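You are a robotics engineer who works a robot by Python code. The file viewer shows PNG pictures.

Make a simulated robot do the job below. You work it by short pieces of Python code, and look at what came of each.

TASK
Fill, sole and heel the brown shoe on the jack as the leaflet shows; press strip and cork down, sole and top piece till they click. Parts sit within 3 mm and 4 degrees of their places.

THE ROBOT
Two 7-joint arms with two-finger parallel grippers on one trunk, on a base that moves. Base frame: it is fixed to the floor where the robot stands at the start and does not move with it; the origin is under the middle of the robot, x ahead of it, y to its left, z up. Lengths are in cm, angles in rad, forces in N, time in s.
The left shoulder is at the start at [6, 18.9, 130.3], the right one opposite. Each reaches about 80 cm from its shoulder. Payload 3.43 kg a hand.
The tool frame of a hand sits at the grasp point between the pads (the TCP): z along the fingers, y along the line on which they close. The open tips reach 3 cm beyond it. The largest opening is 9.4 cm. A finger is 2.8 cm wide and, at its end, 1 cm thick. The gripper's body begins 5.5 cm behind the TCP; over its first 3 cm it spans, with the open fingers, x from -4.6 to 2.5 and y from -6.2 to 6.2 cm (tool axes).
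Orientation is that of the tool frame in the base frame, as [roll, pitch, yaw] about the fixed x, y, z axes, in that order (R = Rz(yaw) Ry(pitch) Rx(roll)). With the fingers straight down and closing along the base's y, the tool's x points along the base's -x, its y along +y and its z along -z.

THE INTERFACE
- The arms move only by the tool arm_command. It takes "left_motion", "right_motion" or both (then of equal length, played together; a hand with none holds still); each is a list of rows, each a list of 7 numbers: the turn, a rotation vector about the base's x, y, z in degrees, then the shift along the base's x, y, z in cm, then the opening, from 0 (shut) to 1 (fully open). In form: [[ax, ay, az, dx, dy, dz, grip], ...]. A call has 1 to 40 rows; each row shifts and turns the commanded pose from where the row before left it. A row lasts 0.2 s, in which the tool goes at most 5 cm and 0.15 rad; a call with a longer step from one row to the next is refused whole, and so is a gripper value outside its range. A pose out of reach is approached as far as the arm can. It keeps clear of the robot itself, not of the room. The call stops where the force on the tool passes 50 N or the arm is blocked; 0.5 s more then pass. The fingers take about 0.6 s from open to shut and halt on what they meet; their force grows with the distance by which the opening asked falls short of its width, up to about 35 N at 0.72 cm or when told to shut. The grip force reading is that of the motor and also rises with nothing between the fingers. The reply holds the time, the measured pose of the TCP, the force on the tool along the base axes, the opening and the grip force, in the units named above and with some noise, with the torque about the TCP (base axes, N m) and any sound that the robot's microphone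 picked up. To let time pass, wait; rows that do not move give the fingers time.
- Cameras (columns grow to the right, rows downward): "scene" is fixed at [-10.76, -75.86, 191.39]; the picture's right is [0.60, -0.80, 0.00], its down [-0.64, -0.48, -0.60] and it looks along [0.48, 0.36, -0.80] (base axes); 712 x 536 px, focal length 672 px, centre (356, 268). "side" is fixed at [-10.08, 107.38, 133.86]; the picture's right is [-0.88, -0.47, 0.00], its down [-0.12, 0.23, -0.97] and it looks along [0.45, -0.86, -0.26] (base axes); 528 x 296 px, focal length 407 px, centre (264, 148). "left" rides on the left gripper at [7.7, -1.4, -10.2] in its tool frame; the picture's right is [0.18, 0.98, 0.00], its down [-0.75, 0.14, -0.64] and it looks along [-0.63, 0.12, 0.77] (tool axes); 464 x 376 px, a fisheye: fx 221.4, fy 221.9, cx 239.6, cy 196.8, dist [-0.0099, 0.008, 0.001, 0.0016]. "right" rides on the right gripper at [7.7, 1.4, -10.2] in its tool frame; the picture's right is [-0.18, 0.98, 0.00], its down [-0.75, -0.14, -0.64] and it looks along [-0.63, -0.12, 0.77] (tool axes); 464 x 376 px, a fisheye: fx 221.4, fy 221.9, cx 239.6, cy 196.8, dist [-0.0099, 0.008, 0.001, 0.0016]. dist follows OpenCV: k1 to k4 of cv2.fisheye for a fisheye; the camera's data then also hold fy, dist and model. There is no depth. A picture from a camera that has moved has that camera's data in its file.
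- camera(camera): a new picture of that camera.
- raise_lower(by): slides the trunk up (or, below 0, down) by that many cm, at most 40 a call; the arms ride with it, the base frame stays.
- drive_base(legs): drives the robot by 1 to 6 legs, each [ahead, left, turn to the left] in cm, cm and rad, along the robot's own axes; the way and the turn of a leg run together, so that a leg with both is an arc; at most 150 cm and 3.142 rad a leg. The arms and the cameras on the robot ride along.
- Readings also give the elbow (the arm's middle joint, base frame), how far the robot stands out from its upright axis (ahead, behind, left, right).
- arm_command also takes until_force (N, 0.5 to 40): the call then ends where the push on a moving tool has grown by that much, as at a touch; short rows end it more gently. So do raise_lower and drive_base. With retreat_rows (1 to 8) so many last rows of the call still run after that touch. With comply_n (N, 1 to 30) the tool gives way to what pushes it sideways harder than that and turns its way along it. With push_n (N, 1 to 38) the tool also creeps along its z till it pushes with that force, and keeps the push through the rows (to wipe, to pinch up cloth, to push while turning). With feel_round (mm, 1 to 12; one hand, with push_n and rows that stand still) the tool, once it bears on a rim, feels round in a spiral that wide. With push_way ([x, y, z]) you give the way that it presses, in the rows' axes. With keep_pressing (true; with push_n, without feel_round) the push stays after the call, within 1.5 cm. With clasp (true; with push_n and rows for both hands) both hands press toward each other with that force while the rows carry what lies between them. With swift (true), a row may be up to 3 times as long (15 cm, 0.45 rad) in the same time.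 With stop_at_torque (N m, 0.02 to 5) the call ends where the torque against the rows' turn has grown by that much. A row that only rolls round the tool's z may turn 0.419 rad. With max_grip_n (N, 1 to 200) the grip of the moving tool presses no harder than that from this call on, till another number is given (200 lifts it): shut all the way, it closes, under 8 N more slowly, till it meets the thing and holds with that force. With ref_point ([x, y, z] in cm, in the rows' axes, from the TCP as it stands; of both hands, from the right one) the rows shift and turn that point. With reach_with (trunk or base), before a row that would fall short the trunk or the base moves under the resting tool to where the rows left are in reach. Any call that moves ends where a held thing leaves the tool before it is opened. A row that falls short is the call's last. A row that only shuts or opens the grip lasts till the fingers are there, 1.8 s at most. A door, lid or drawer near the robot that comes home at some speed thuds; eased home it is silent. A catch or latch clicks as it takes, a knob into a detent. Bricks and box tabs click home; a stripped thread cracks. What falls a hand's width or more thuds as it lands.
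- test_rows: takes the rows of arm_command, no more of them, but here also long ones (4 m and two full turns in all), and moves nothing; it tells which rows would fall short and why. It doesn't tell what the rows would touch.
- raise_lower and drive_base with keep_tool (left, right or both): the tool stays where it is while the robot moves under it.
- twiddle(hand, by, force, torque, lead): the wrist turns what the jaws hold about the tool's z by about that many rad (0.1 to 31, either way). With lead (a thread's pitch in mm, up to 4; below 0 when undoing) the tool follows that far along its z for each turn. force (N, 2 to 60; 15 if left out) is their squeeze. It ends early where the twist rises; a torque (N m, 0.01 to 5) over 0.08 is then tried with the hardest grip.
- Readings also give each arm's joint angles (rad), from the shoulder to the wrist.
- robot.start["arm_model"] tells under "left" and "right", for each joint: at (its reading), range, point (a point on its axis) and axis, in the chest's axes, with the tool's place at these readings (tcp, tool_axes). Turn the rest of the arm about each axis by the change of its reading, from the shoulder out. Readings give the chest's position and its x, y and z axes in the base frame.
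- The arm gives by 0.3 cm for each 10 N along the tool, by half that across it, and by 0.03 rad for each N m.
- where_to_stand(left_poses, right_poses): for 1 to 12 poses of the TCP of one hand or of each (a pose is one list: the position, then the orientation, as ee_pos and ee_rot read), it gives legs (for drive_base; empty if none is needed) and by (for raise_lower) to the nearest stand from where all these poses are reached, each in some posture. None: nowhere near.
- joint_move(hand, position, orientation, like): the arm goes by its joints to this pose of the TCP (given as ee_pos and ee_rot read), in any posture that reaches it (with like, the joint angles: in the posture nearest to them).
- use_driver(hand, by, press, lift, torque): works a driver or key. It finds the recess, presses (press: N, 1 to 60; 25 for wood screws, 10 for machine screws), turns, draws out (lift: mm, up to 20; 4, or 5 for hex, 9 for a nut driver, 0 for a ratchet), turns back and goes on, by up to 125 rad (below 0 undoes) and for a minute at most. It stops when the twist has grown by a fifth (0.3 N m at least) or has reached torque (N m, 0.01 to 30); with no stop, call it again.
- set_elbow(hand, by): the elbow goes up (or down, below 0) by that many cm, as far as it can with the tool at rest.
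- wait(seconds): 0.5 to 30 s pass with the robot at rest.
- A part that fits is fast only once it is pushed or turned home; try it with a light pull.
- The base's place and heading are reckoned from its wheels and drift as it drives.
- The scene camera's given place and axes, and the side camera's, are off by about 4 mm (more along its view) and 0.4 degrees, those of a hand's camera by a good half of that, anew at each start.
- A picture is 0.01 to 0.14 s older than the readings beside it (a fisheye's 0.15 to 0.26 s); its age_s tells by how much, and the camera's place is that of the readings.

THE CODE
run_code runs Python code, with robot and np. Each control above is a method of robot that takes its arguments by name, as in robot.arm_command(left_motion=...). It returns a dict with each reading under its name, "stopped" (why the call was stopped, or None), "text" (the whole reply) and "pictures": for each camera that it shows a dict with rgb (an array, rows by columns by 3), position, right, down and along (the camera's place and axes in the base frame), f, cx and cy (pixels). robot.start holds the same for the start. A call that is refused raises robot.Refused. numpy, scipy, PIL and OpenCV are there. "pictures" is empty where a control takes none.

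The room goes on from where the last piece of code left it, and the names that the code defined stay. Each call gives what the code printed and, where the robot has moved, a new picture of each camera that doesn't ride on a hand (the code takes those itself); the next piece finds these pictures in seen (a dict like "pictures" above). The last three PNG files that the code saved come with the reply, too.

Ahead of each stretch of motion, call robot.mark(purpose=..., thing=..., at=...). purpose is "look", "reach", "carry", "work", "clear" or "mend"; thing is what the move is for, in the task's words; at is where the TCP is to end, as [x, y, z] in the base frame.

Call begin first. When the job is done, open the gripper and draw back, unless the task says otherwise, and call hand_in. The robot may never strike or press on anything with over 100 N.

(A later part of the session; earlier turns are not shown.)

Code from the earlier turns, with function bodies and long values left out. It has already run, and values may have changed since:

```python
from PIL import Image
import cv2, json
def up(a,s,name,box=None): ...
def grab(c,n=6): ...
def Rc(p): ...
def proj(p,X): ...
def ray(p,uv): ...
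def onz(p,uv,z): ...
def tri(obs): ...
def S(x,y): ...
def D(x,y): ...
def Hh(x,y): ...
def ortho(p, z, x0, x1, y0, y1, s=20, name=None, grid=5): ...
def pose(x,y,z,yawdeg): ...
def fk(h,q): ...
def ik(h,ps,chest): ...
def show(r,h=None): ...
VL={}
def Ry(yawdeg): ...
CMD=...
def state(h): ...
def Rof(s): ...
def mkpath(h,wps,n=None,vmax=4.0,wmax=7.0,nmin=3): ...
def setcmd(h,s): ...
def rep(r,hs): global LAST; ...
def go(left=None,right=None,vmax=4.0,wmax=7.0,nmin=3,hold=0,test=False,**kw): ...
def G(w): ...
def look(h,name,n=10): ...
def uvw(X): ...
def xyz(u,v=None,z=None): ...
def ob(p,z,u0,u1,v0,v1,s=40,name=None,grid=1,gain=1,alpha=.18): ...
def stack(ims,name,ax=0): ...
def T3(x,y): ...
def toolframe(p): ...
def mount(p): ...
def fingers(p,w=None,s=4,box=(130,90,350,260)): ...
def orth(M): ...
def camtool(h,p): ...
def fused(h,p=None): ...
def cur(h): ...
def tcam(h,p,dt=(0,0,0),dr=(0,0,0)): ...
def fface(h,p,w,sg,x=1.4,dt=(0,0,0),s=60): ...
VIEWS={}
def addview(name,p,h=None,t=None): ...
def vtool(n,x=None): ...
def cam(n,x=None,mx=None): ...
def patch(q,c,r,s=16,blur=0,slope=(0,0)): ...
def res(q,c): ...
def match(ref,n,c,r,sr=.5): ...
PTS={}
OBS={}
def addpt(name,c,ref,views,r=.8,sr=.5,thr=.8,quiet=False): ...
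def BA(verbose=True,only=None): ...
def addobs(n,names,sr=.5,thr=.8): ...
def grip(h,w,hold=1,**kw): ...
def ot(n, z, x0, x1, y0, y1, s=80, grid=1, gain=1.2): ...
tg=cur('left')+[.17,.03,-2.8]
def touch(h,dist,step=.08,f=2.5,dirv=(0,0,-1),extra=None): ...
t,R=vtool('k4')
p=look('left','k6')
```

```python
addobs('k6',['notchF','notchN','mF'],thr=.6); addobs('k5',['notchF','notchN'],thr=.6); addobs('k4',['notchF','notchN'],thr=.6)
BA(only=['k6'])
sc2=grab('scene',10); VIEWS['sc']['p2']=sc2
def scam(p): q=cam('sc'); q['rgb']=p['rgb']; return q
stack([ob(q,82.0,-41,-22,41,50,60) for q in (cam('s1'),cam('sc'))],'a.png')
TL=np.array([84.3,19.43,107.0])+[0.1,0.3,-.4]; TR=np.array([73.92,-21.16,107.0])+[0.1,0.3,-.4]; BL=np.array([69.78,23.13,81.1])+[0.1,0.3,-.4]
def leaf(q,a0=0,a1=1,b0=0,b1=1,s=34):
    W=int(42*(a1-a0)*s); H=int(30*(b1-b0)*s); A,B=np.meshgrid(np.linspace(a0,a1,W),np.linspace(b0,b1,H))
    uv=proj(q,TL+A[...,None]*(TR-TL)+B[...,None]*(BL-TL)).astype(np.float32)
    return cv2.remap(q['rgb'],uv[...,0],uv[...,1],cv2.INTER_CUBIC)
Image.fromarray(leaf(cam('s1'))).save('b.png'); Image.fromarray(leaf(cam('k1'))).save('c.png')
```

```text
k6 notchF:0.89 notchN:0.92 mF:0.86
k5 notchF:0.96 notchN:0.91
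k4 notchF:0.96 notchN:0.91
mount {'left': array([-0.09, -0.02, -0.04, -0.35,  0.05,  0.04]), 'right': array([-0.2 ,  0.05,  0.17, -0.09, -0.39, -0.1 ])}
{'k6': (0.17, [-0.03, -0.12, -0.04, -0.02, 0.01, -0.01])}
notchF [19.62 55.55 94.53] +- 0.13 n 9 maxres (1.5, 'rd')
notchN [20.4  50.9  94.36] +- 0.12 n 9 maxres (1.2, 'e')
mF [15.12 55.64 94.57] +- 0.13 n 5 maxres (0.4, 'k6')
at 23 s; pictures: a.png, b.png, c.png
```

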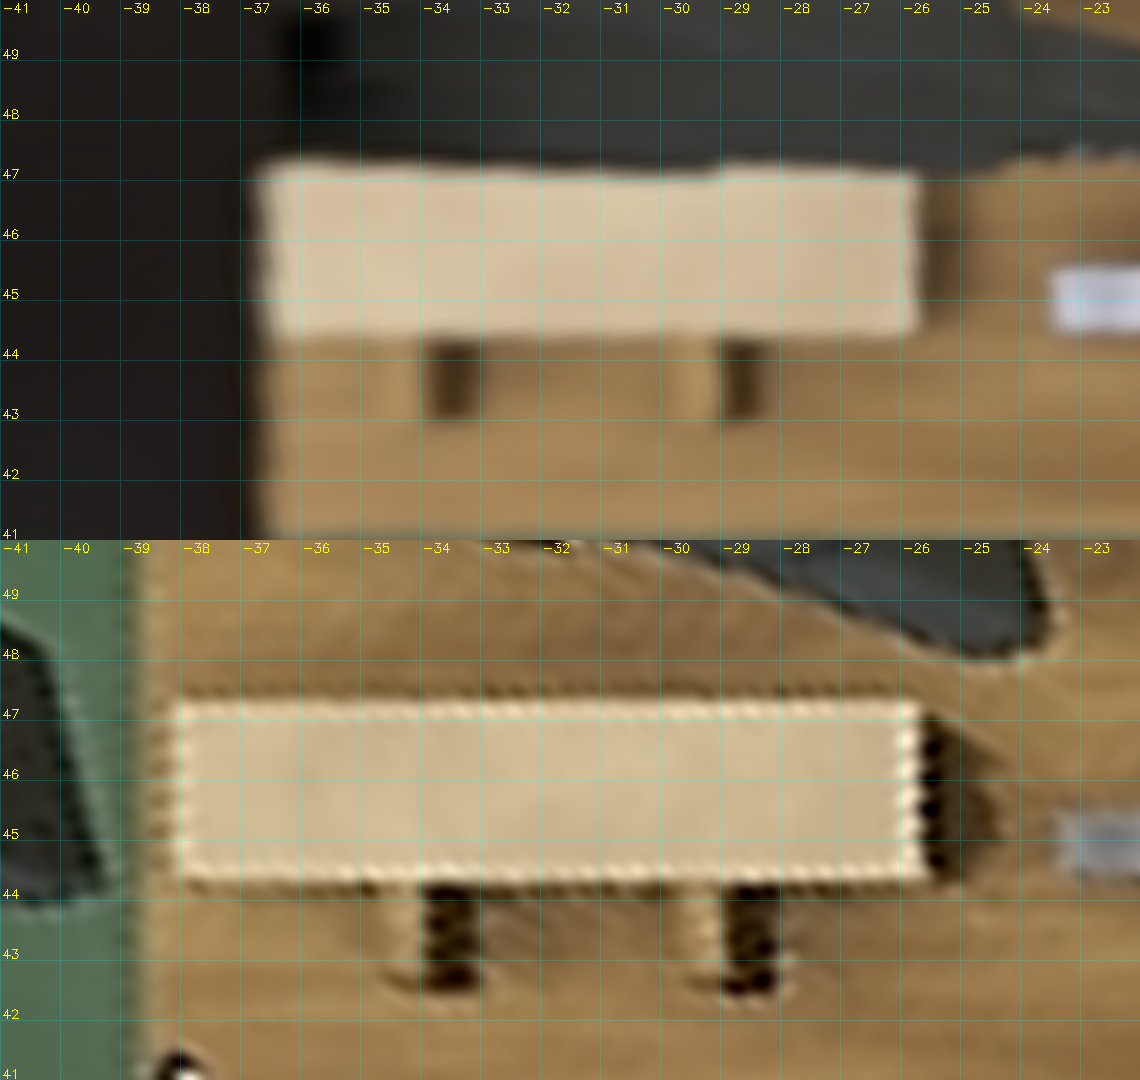

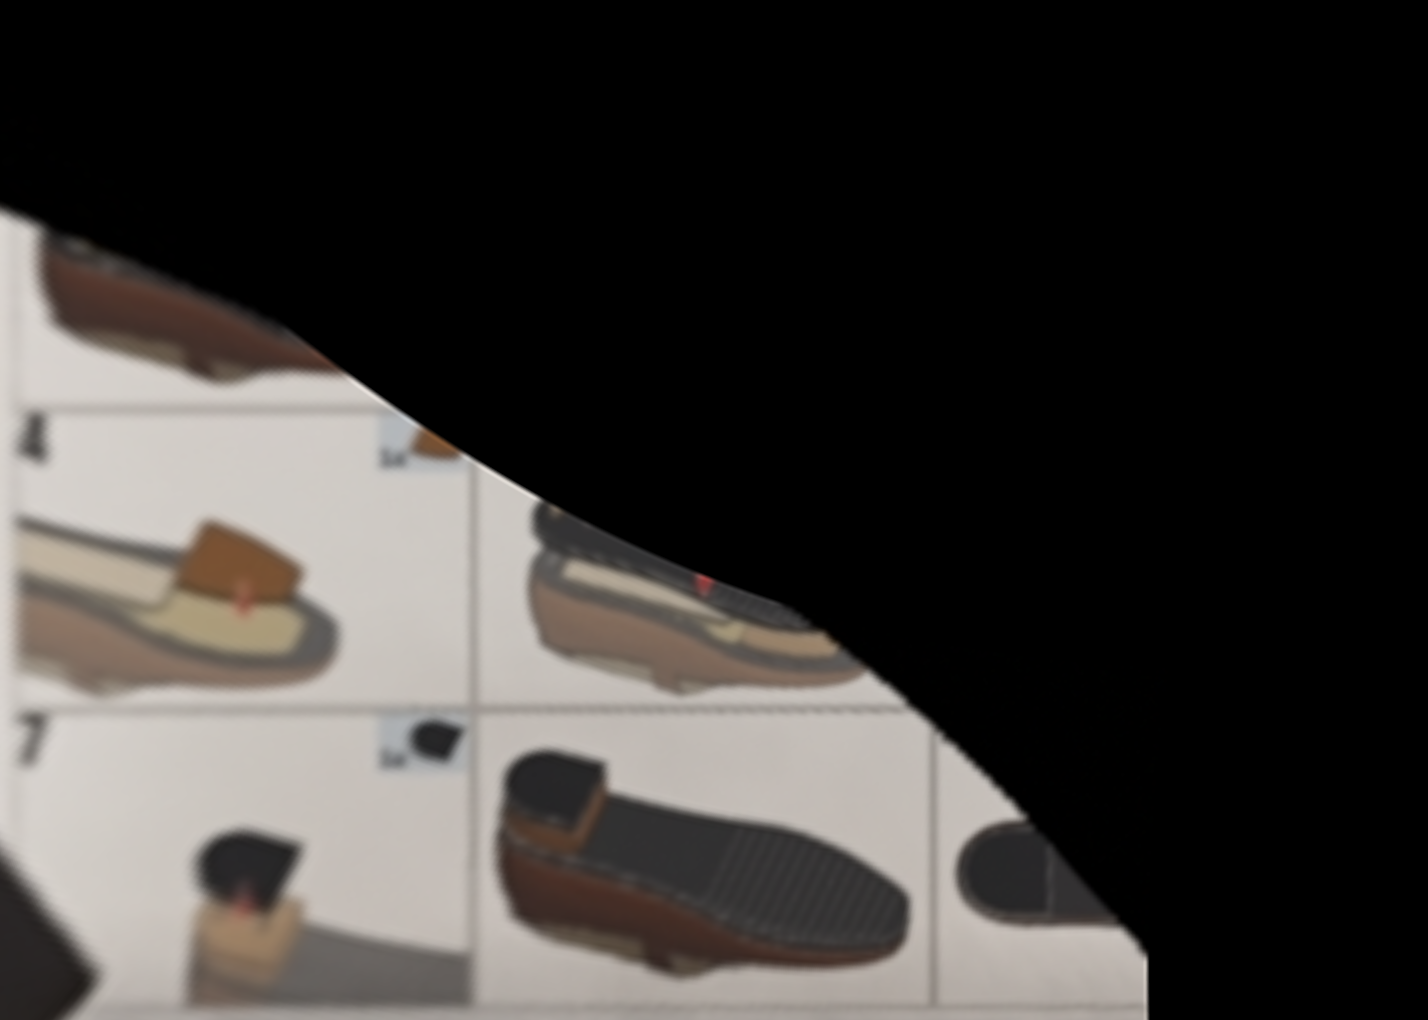

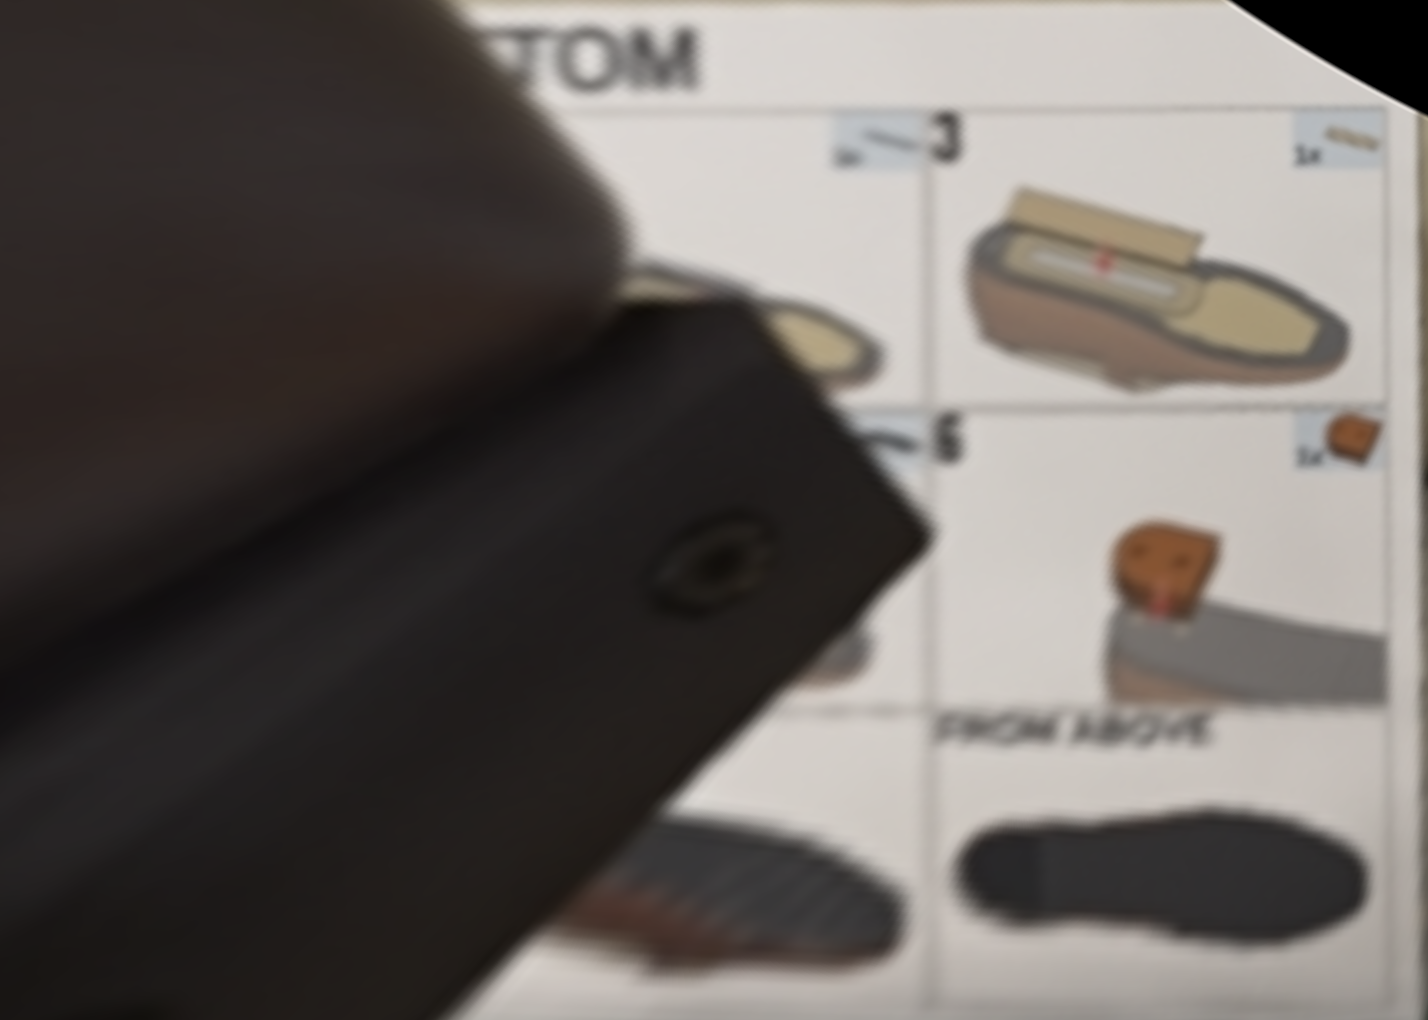

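```python
robot.mark(purpose='reach',thing='strip',at=xyz(-31.9,45.8,84.7).round(1).tolist())
r=go([dict(p=xyz(3,52,103.5)),dict(p=xyz(-18,47.5,103),g=G(4.4)),dict(p=xyz(-30,46,98))],vmax=4)
p=look('left','t0'); addview('t0',p,'left')
r=go([dict(p=xyz(-31.8,45.8,92)),dict(p=xyz(-31.9,45.8,88))],vmax=3)
p=look('left','t1'); addview('t1',p,'left')
up(VL['t0']['rgb'],3,'a.png'); Image.fromarray(leaf(cam('t0'))).save('b.png')
stack([ob(cam(n),81.85,-41,-22,41,50,65) for n in ('t0','t1')],'c.png')
```

```text
t 25.7 stopped None
  left pos [52.13, 17.67, 98.14] cmd [51.98 17.71 98.  ] roterr [-0.09  0.12 -0.09] F [-0.5, -0.3, 0.5] T [0.0, -0.02, 0.01] w 4.39 gf 0.1 q [0.747, 0.833, 0.155, 1.454, 0.002, 0.702, 0.564]
  >> left joints allow a turn about the tool's z of: [3.491, -2.443]
t 27.1 stopped None
  left pos [52.36, 19.47, 87.85] cmd [52.26 19.6  88.  ] roterr [-0.09  0.12 -0.09] F [-0.2, -0.8, -0.9] T [0.03, -0.07, 0.02] w 4.39 gf 0.1 q [0.771, 1.1, 0.183, 1.26, 0.002, 0.597, 0.539]
  >> left joints allow a turn about the tool's z of: [3.491, -2.443]
at 27 s; pictures: scene, side, a.png, b.png, c.png
```

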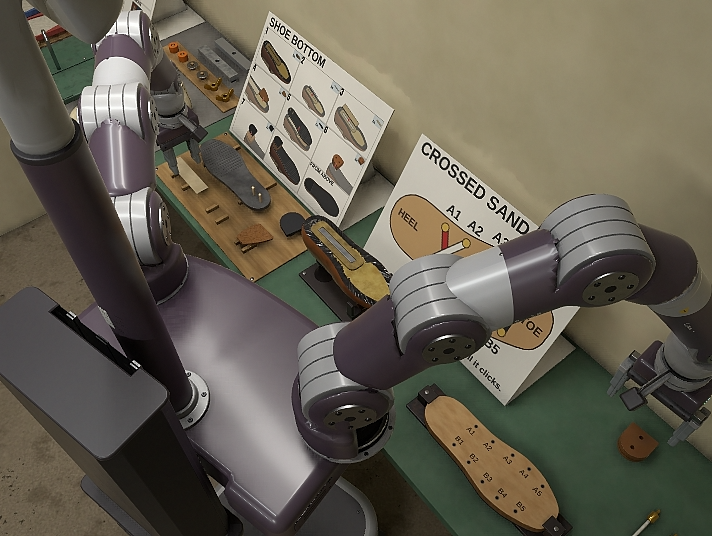

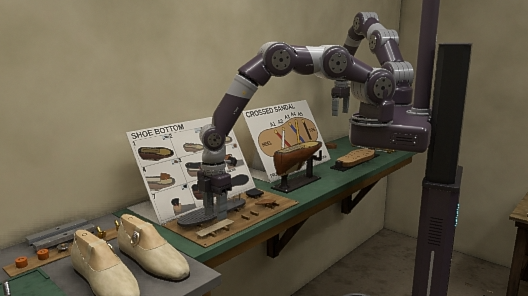

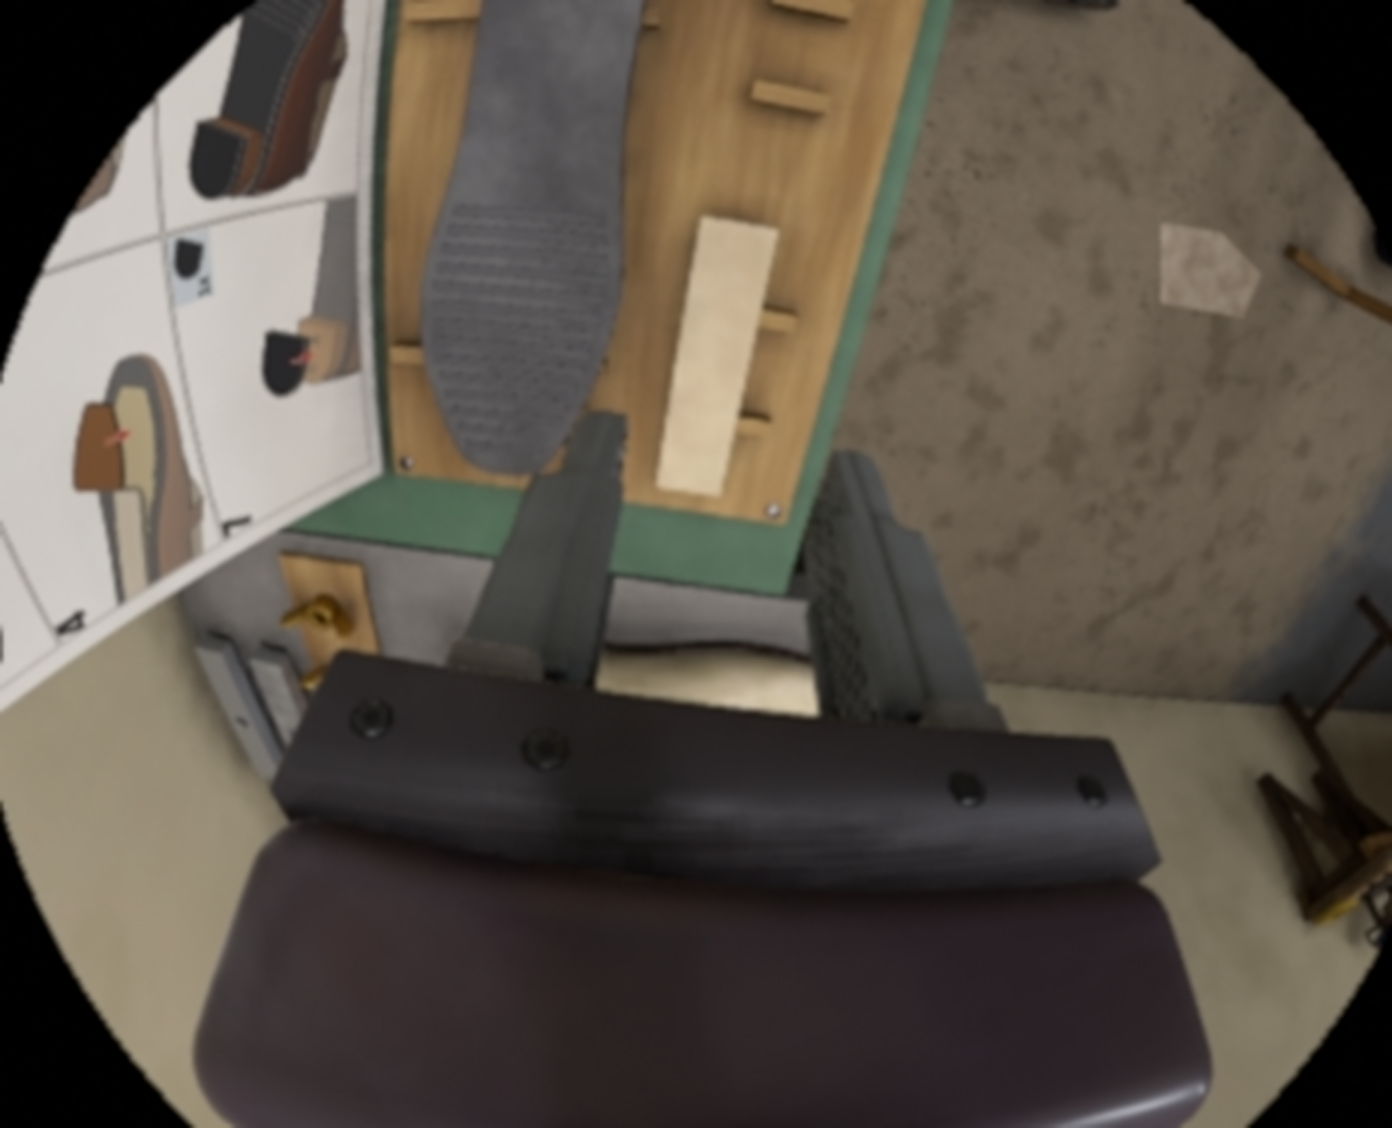

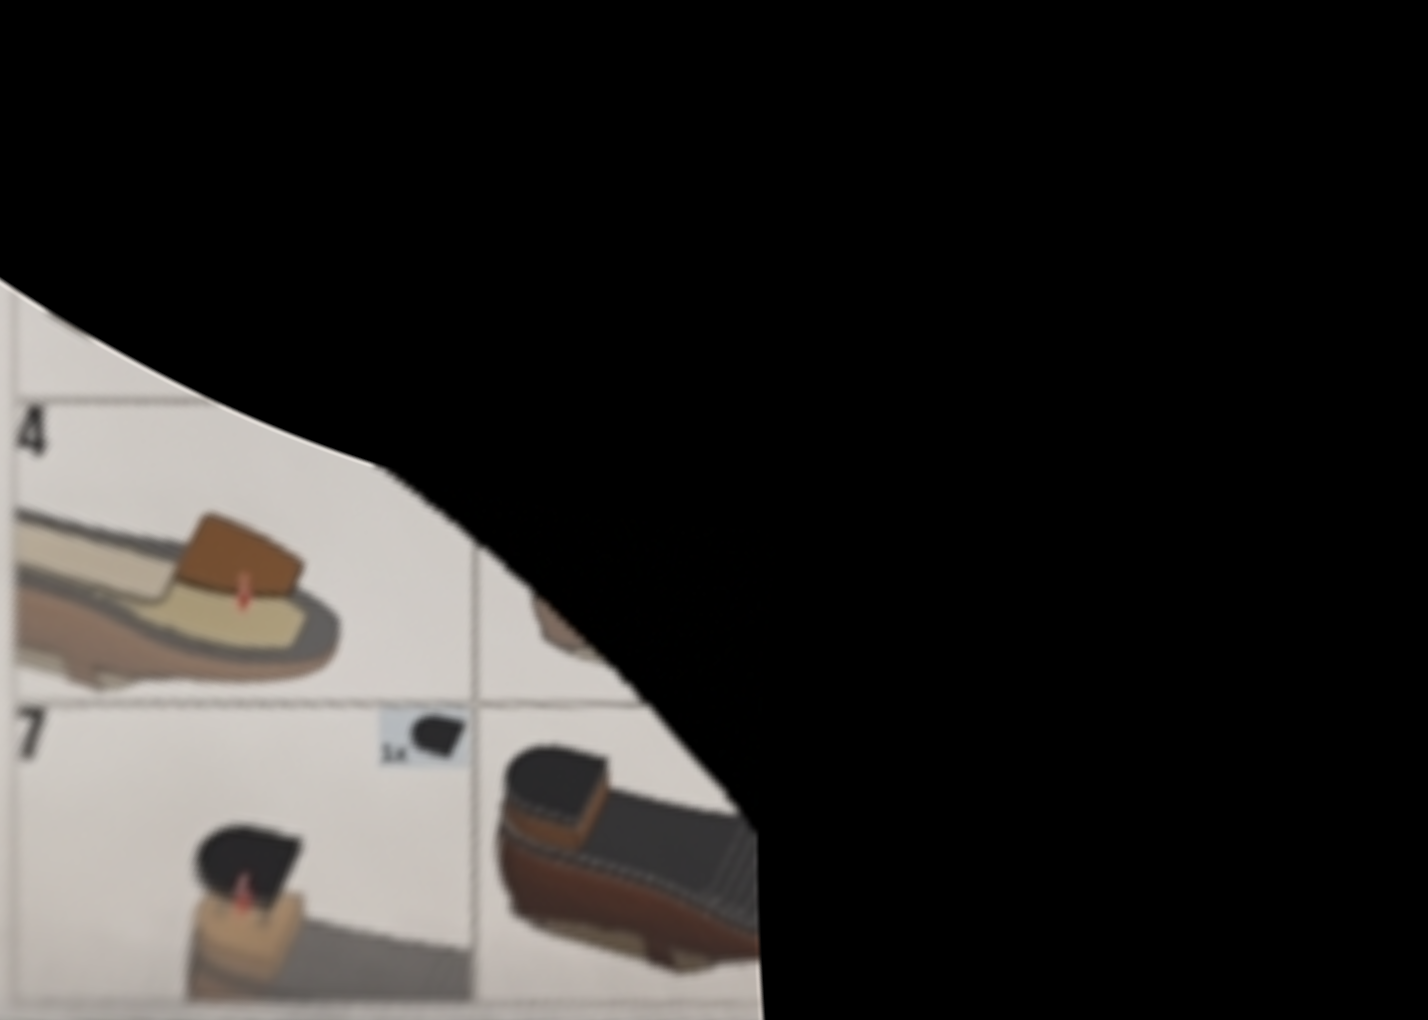

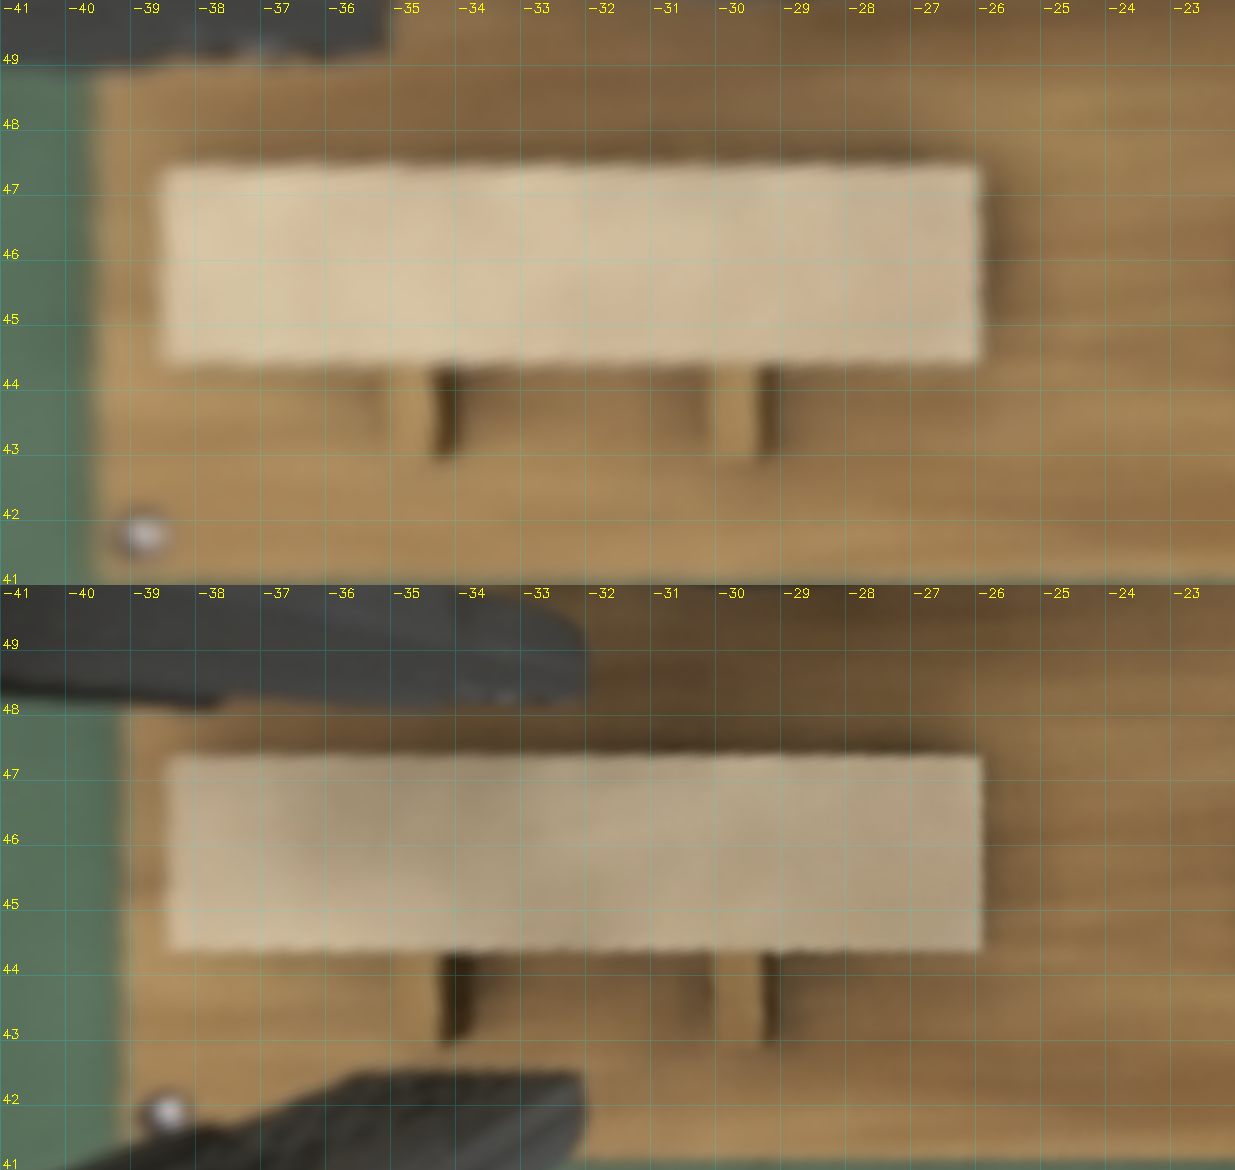

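```python
addobs('t0',['stC'],thr=.7); addobs('t1',['stC'],thr=.7)
addpt('stB',(-25.9,47.4,81.85),'t1',['t0','sc','e'],r=.7)
addpt('stD',(-38.45,47.4,81.85),'t1',['t0','sc'],r=.55)
addpt('stE',(-38.45,44.37,81.85),'t1',['t0','sc'],r=.55)
X=uvw(onz(cam('t0'),T3(773,511),80.5)); addpt('bs3',X,'t0',['t1','sc'],r=.45,thr=.6)
X=uvw(onz(cam('t0'),T3(406,463),80.5)); addpt('bs4',X,'t0',['t1','sc'],r=.6,thr=.6)
addpt('strail',(-29.7,43.2,81.65),'t1',['t0','s1'],r=.8,thr=.6)
addpt('tread1',(-27,54,82.2),'t0',['t1','s1'],r=1.6,thr=.6,sr=.3)
BA(only=['t0','t1'])
t,R=vtool('t1'); print(uvw(t),cur('left'))
up(VL['t1']['rgb'],3,'a.png')
```

```text
t0 stC:0.97
t1 stC:0.96
stB t0:0.97 sc:0.87 e:0.98
stD t0:0.99 sc:0.92
stE t0:0.98 sc:0.92
bs3 t1:0.63 sc:0.64X
bs4 t1:0.85 sc:0.79
strail t0:0.96 s1:0.87
tread1 t1:0.88 s1:0.86
mount {'left': array([-0.1 , -0.02, -0.04, -0.39,  0.09,  0.06]), 'right': array([-0.18,  0.03,  0.17, -0.1 , -0.37, -0.09])}
{'t0': (0.17, [-0.03, -0.02, -0.04, -0.01, 0.02, -0.0]), 't1': (0.13, [0.0, -0.01, 0.04, -0.01, -0.01, 0.01])}
stC [-26.02  44.5   81.82] +- 0.12 n 7 maxres (0.3, 'd')
stB [-25.9   47.41  81.87] +- 0.15 n 4 maxres (0.4, 't0')
stD [-38.48  47.41  81.82] +- 0.22 n 3 maxres (0.3, 'sc')
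stE [-38.38  44.39  81.94] +- 0.2 n 3 maxres (0.4, 'sc')
bs3 [-39.5   41.56  80.68] +- 0.31 n 2 maxres (0.5, 't0')
bs4 [-39.71  60.35  80.36] +- 0.25 n 3 maxres (0.4, 'sc')
strail [-29.75  43.14  81.52] +- 0.17 n 3 maxres (0.2, 't1')
tread1 [-26.91  53.88  82.46] +- 0.15 n 3 maxres (0.1, 't1')
[-31.85811821  45.85156972  87.89226561] [-31.9  45.8  88. ]
at 27 s; pictures: a.png
```

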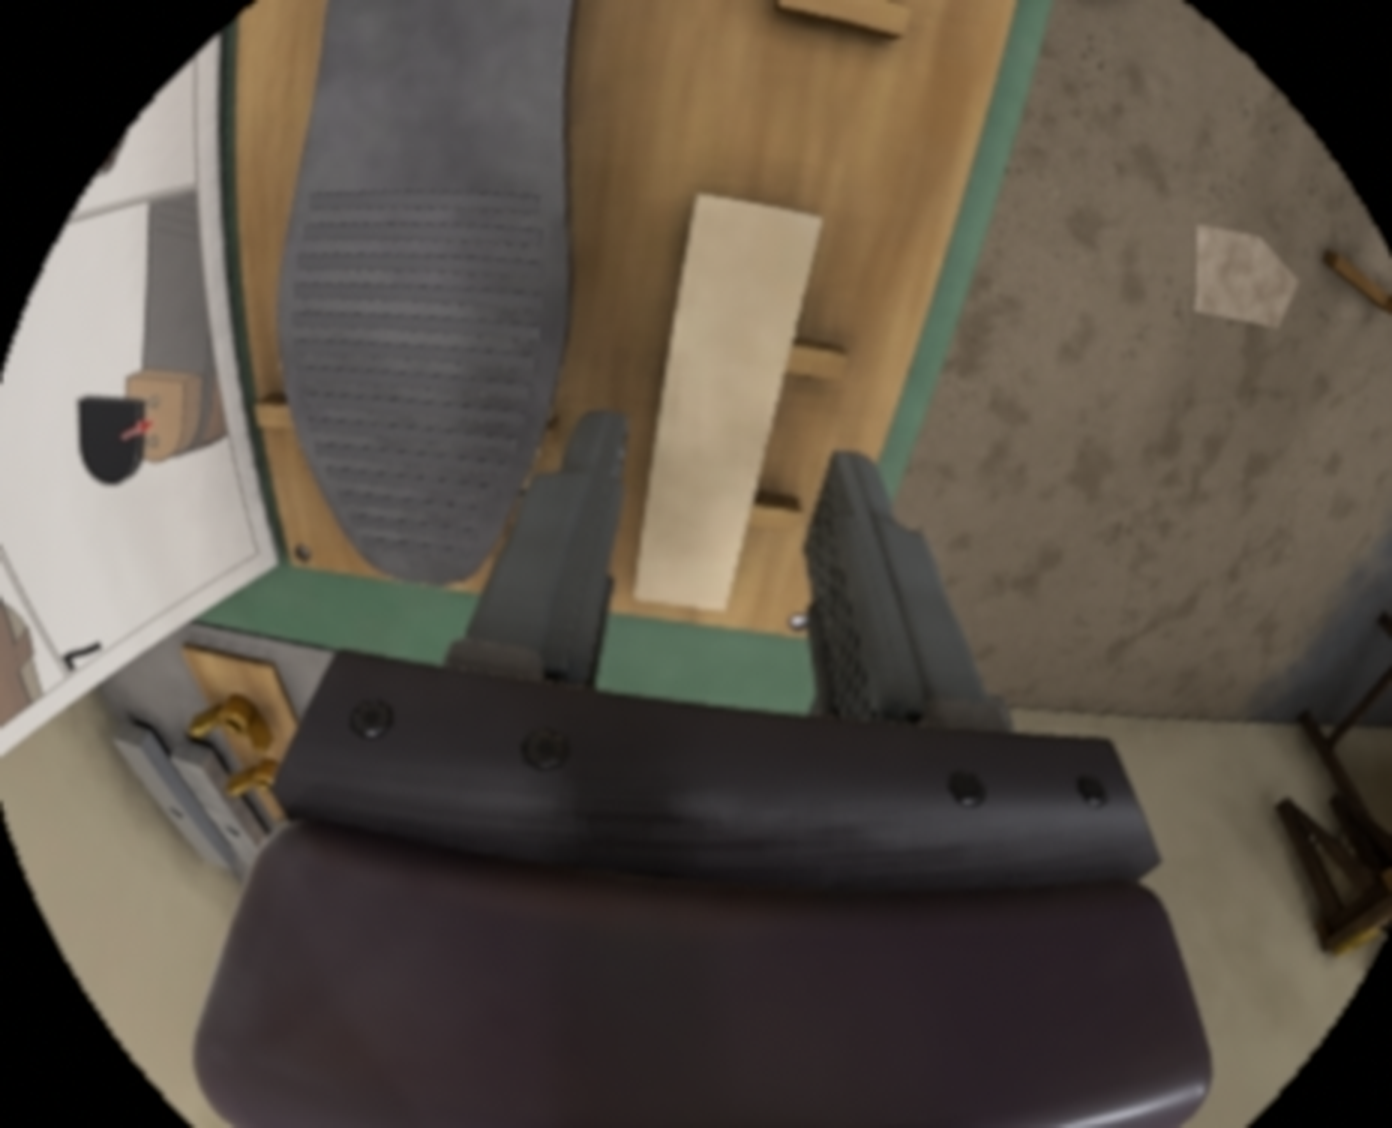

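```python
d=np.array([-32.17,45.92,84.5])-uvw(t); tg=cur('left')+d
r=go([dict(p=xyz(tg+[0,0,1.2]),g=G(4.0)),dict(p=xyz(tg))],vmax=.9,until_force=4)
p=look('left','t2'); addview('t2',p,'left')
addobs('t2',['stC','stB','strail','tread1'],thr=.7)
BA(only=['t2']); t,R=vtool('t2'); print(uvw(t),cur('left'))
stack([ot('t2',t[2]-81.85,-8,8,-4,4,80)],'a.png')
```

```text
t 29.1 stopped None
  left pos [52.45, 19.9, 84.61] cmd [52.4  19.88 84.61] roterr [-0.16  0.31 -0.09] F [0.6, -0.1, -0.3] T [0.03, 0.02, 0.0] w 4.03 gf 0.1 q [0.775, 1.203, 0.178, 1.176, 0.0, 0.588, 0.539]
  >> left joints allow a turn about the tool's z of: [3.491, -2.443]
t2 stC:0.94 stB:1.00 strail:0.96 tread1:0.88
mount {'left': array([-0.07, -0.02, -0.04, -0.39,  0.05,  0.09]), 'right': array([-0.17,  0.02,  0.17, -0.11, -0.37, -0.07])}
{'t2': (0.15, [-0.09, -0.06, -0.01, -0.0, 0.01, -0.01])}
stC [-26.05  44.52  81.78] +- 0.12 n 8 maxres (0.3, 't2')
stB [-25.92  47.42  81.85] +- 0.14 n 5 maxres (0.4, 't0')
strail [-29.76  43.16  81.53] +- 0.16 n 4 maxres (0.3, 't1')
tread1 [-26.92  53.9   82.48] +- 0.14 n 4 maxres (0.2, 't1')
[-32.26373069  45.81962264  84.5505874 ] [-32.21188179  45.86843028  84.60773439]
at 29 s; pictures: scene, side, a.png
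```

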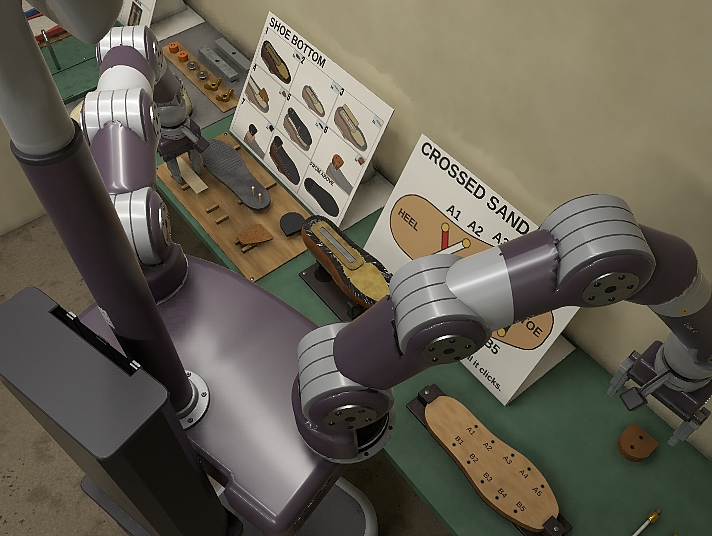

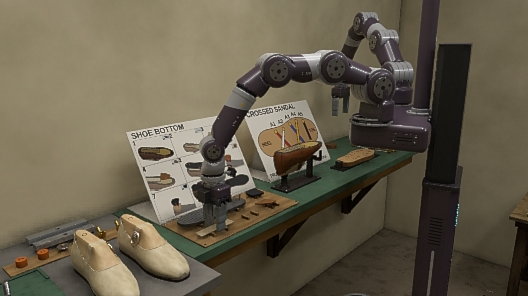

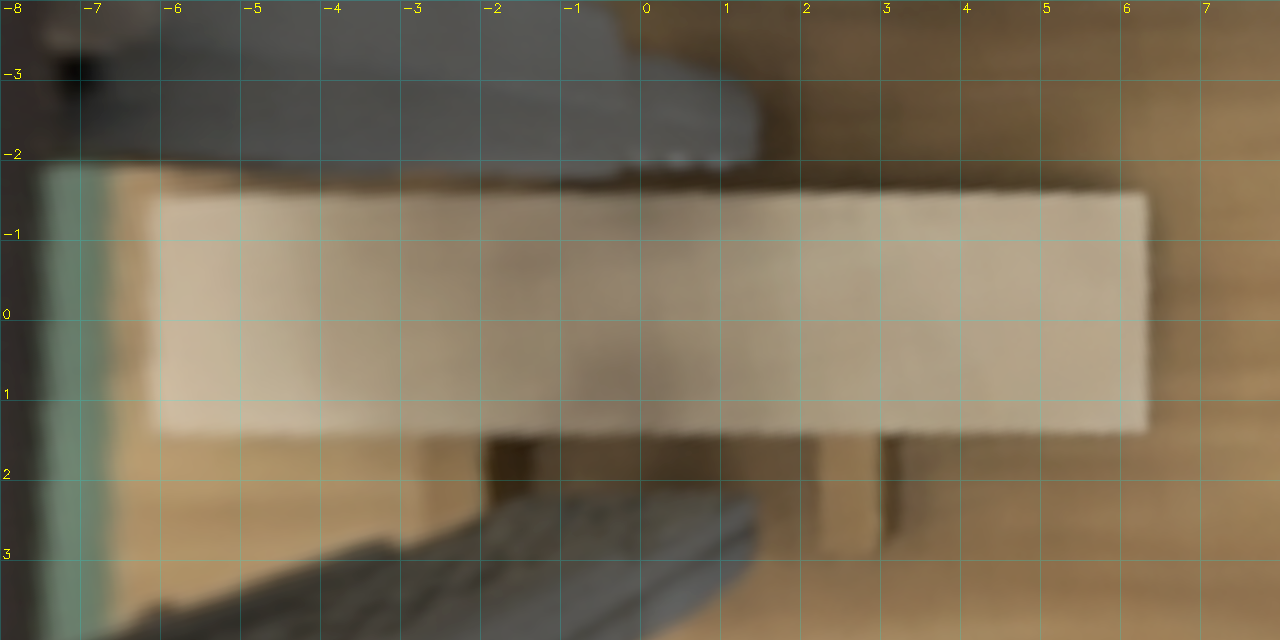

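```python
d=xyz(0,.15,-.08)
r=robot.arm_command(left_motion=[[0,0,0,*d,0],[0,0,0,0,0,0,0]],max_grip_n=10); CMD['left']['p']=CMD['left']['p']+d; CMD['left']['g']=0; rep(r,['left'])
p=look('left','t3'); addview('t3',p,'left')
stack([ot('t3',2.65,-8,8,-4,4,80)],'a.png')
```

```text
t 29.9 stopped None
  left pos [52.65, 19.77, 84.46] cmd [52.55 19.85 84.53] roterr [ 0.04  0.14 -0.09] F [-0.2, -0.6, -0.6] T [-0.01, -0.03, -0.01] w 2.97 gf 4.0 q [0.77, 1.203, 0.18, 1.176, -0.002, 0.583, 0.546]
  >> left joints allow a turn about the tool's z of: [3.491, -2.443]
at 30 s; pictures: scene, side, a.png
```

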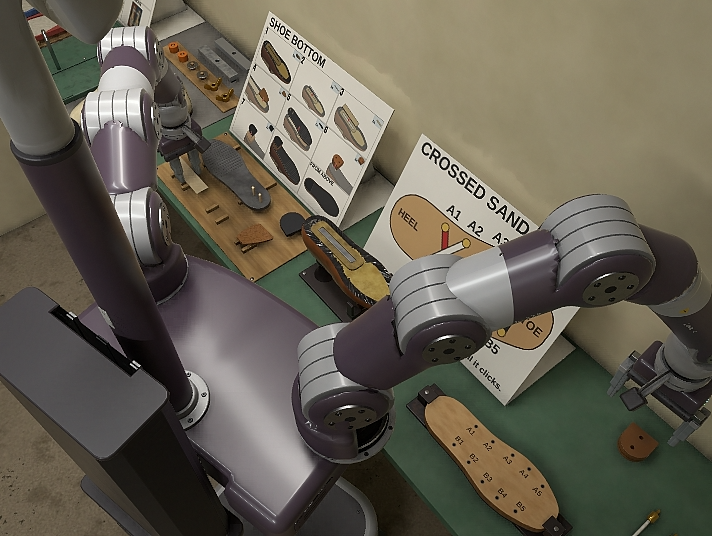

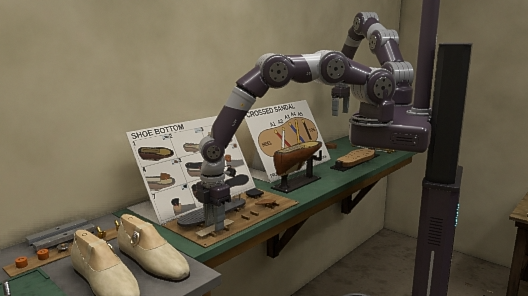

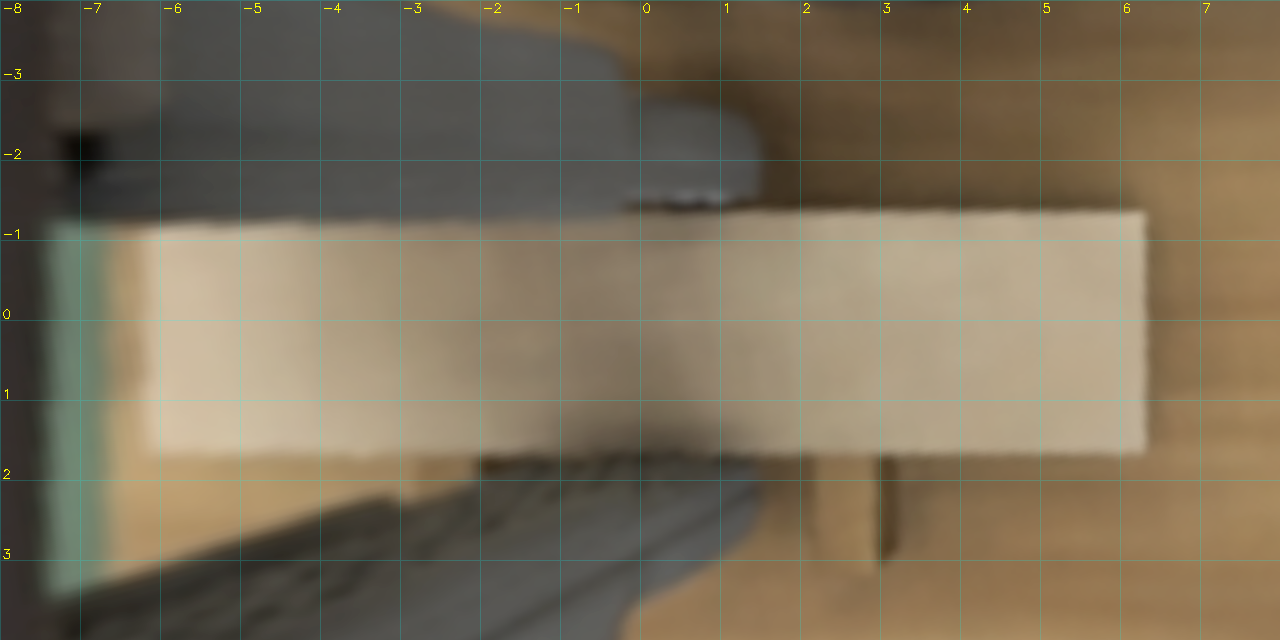

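```python
robot.mark(purpose='carry',thing='strip over the shank',at=xyz(13.05,53.8,97.7).round(1).tolist())
c=cur('left')
r=go([dict(p=xyz(c+[0,0,2.5])),dict(p=xyz(-24,47,95)),dict(p=xyz(-8,50.5,102)),dict(p=xyz(8,53.2,102.5)),dict(p=xyz(13.0,53.7,100))],vmax=3.8)
p=look('left','t4'); addview('t4',p,'left')
addobs('t4',['notchF','notchN'],thr=.7); BA(only=['t4']); t,R=vtool('t4'); print(uvw(t),cur('left'))
stack([ot('t4',2.65,-8,9,-3.5,3.5,75),ot('t4',t[2]-94.65,-8,9,-3.5,3.5,75)],'a.png')
Image.fromarray(np.concatenate([leaf(cam('t0'),0,.3,.45,.7,100),leaf(cam('s1'),.33,.63,.45,.7,100)],0)).save('b.png')
```

```text
t 34.3 stopped None
  left pos [48.93, -26.05, 99.8] cmd [ 48.83 -25.86 100.  ] roterr [ 0.02  0.09 -0.09] F [-0.7, -0.1, 0.0] T [0.0, 0.01, -0.01] w 2.93 gf 9.1 q [-0.361, 0.417, 0.344, 2.004, 0.002, 0.374, 1.674]
  >> left joints allow a turn about the tool's z of: [4.538, -1.222]
t4 notchF:0.84 notchN:0.98
mount {'left': array([-0.07, -0.02, -0.04, -0.39,  0.05,  0.09]), 'right': array([-0.17,  0.02,  0.17, -0.11, -0.37, -0.06])}
{'t4': (0.05, [0.01, 0.03, 0.01, 0.0, -0.0, 0.0])}
notchF [19.65 55.54 94.48] +- 0.13 n 10 maxres (1.5, 'rd')
notchN [20.42 50.87 94.32] +- 0.12 n 10 maxres (1.1, 'e')
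[13.15639878 53.79879063 99.81743612] [ 13.   53.7 100. ]
at 34 s; pictures: scene, side, a.png, b.png
```

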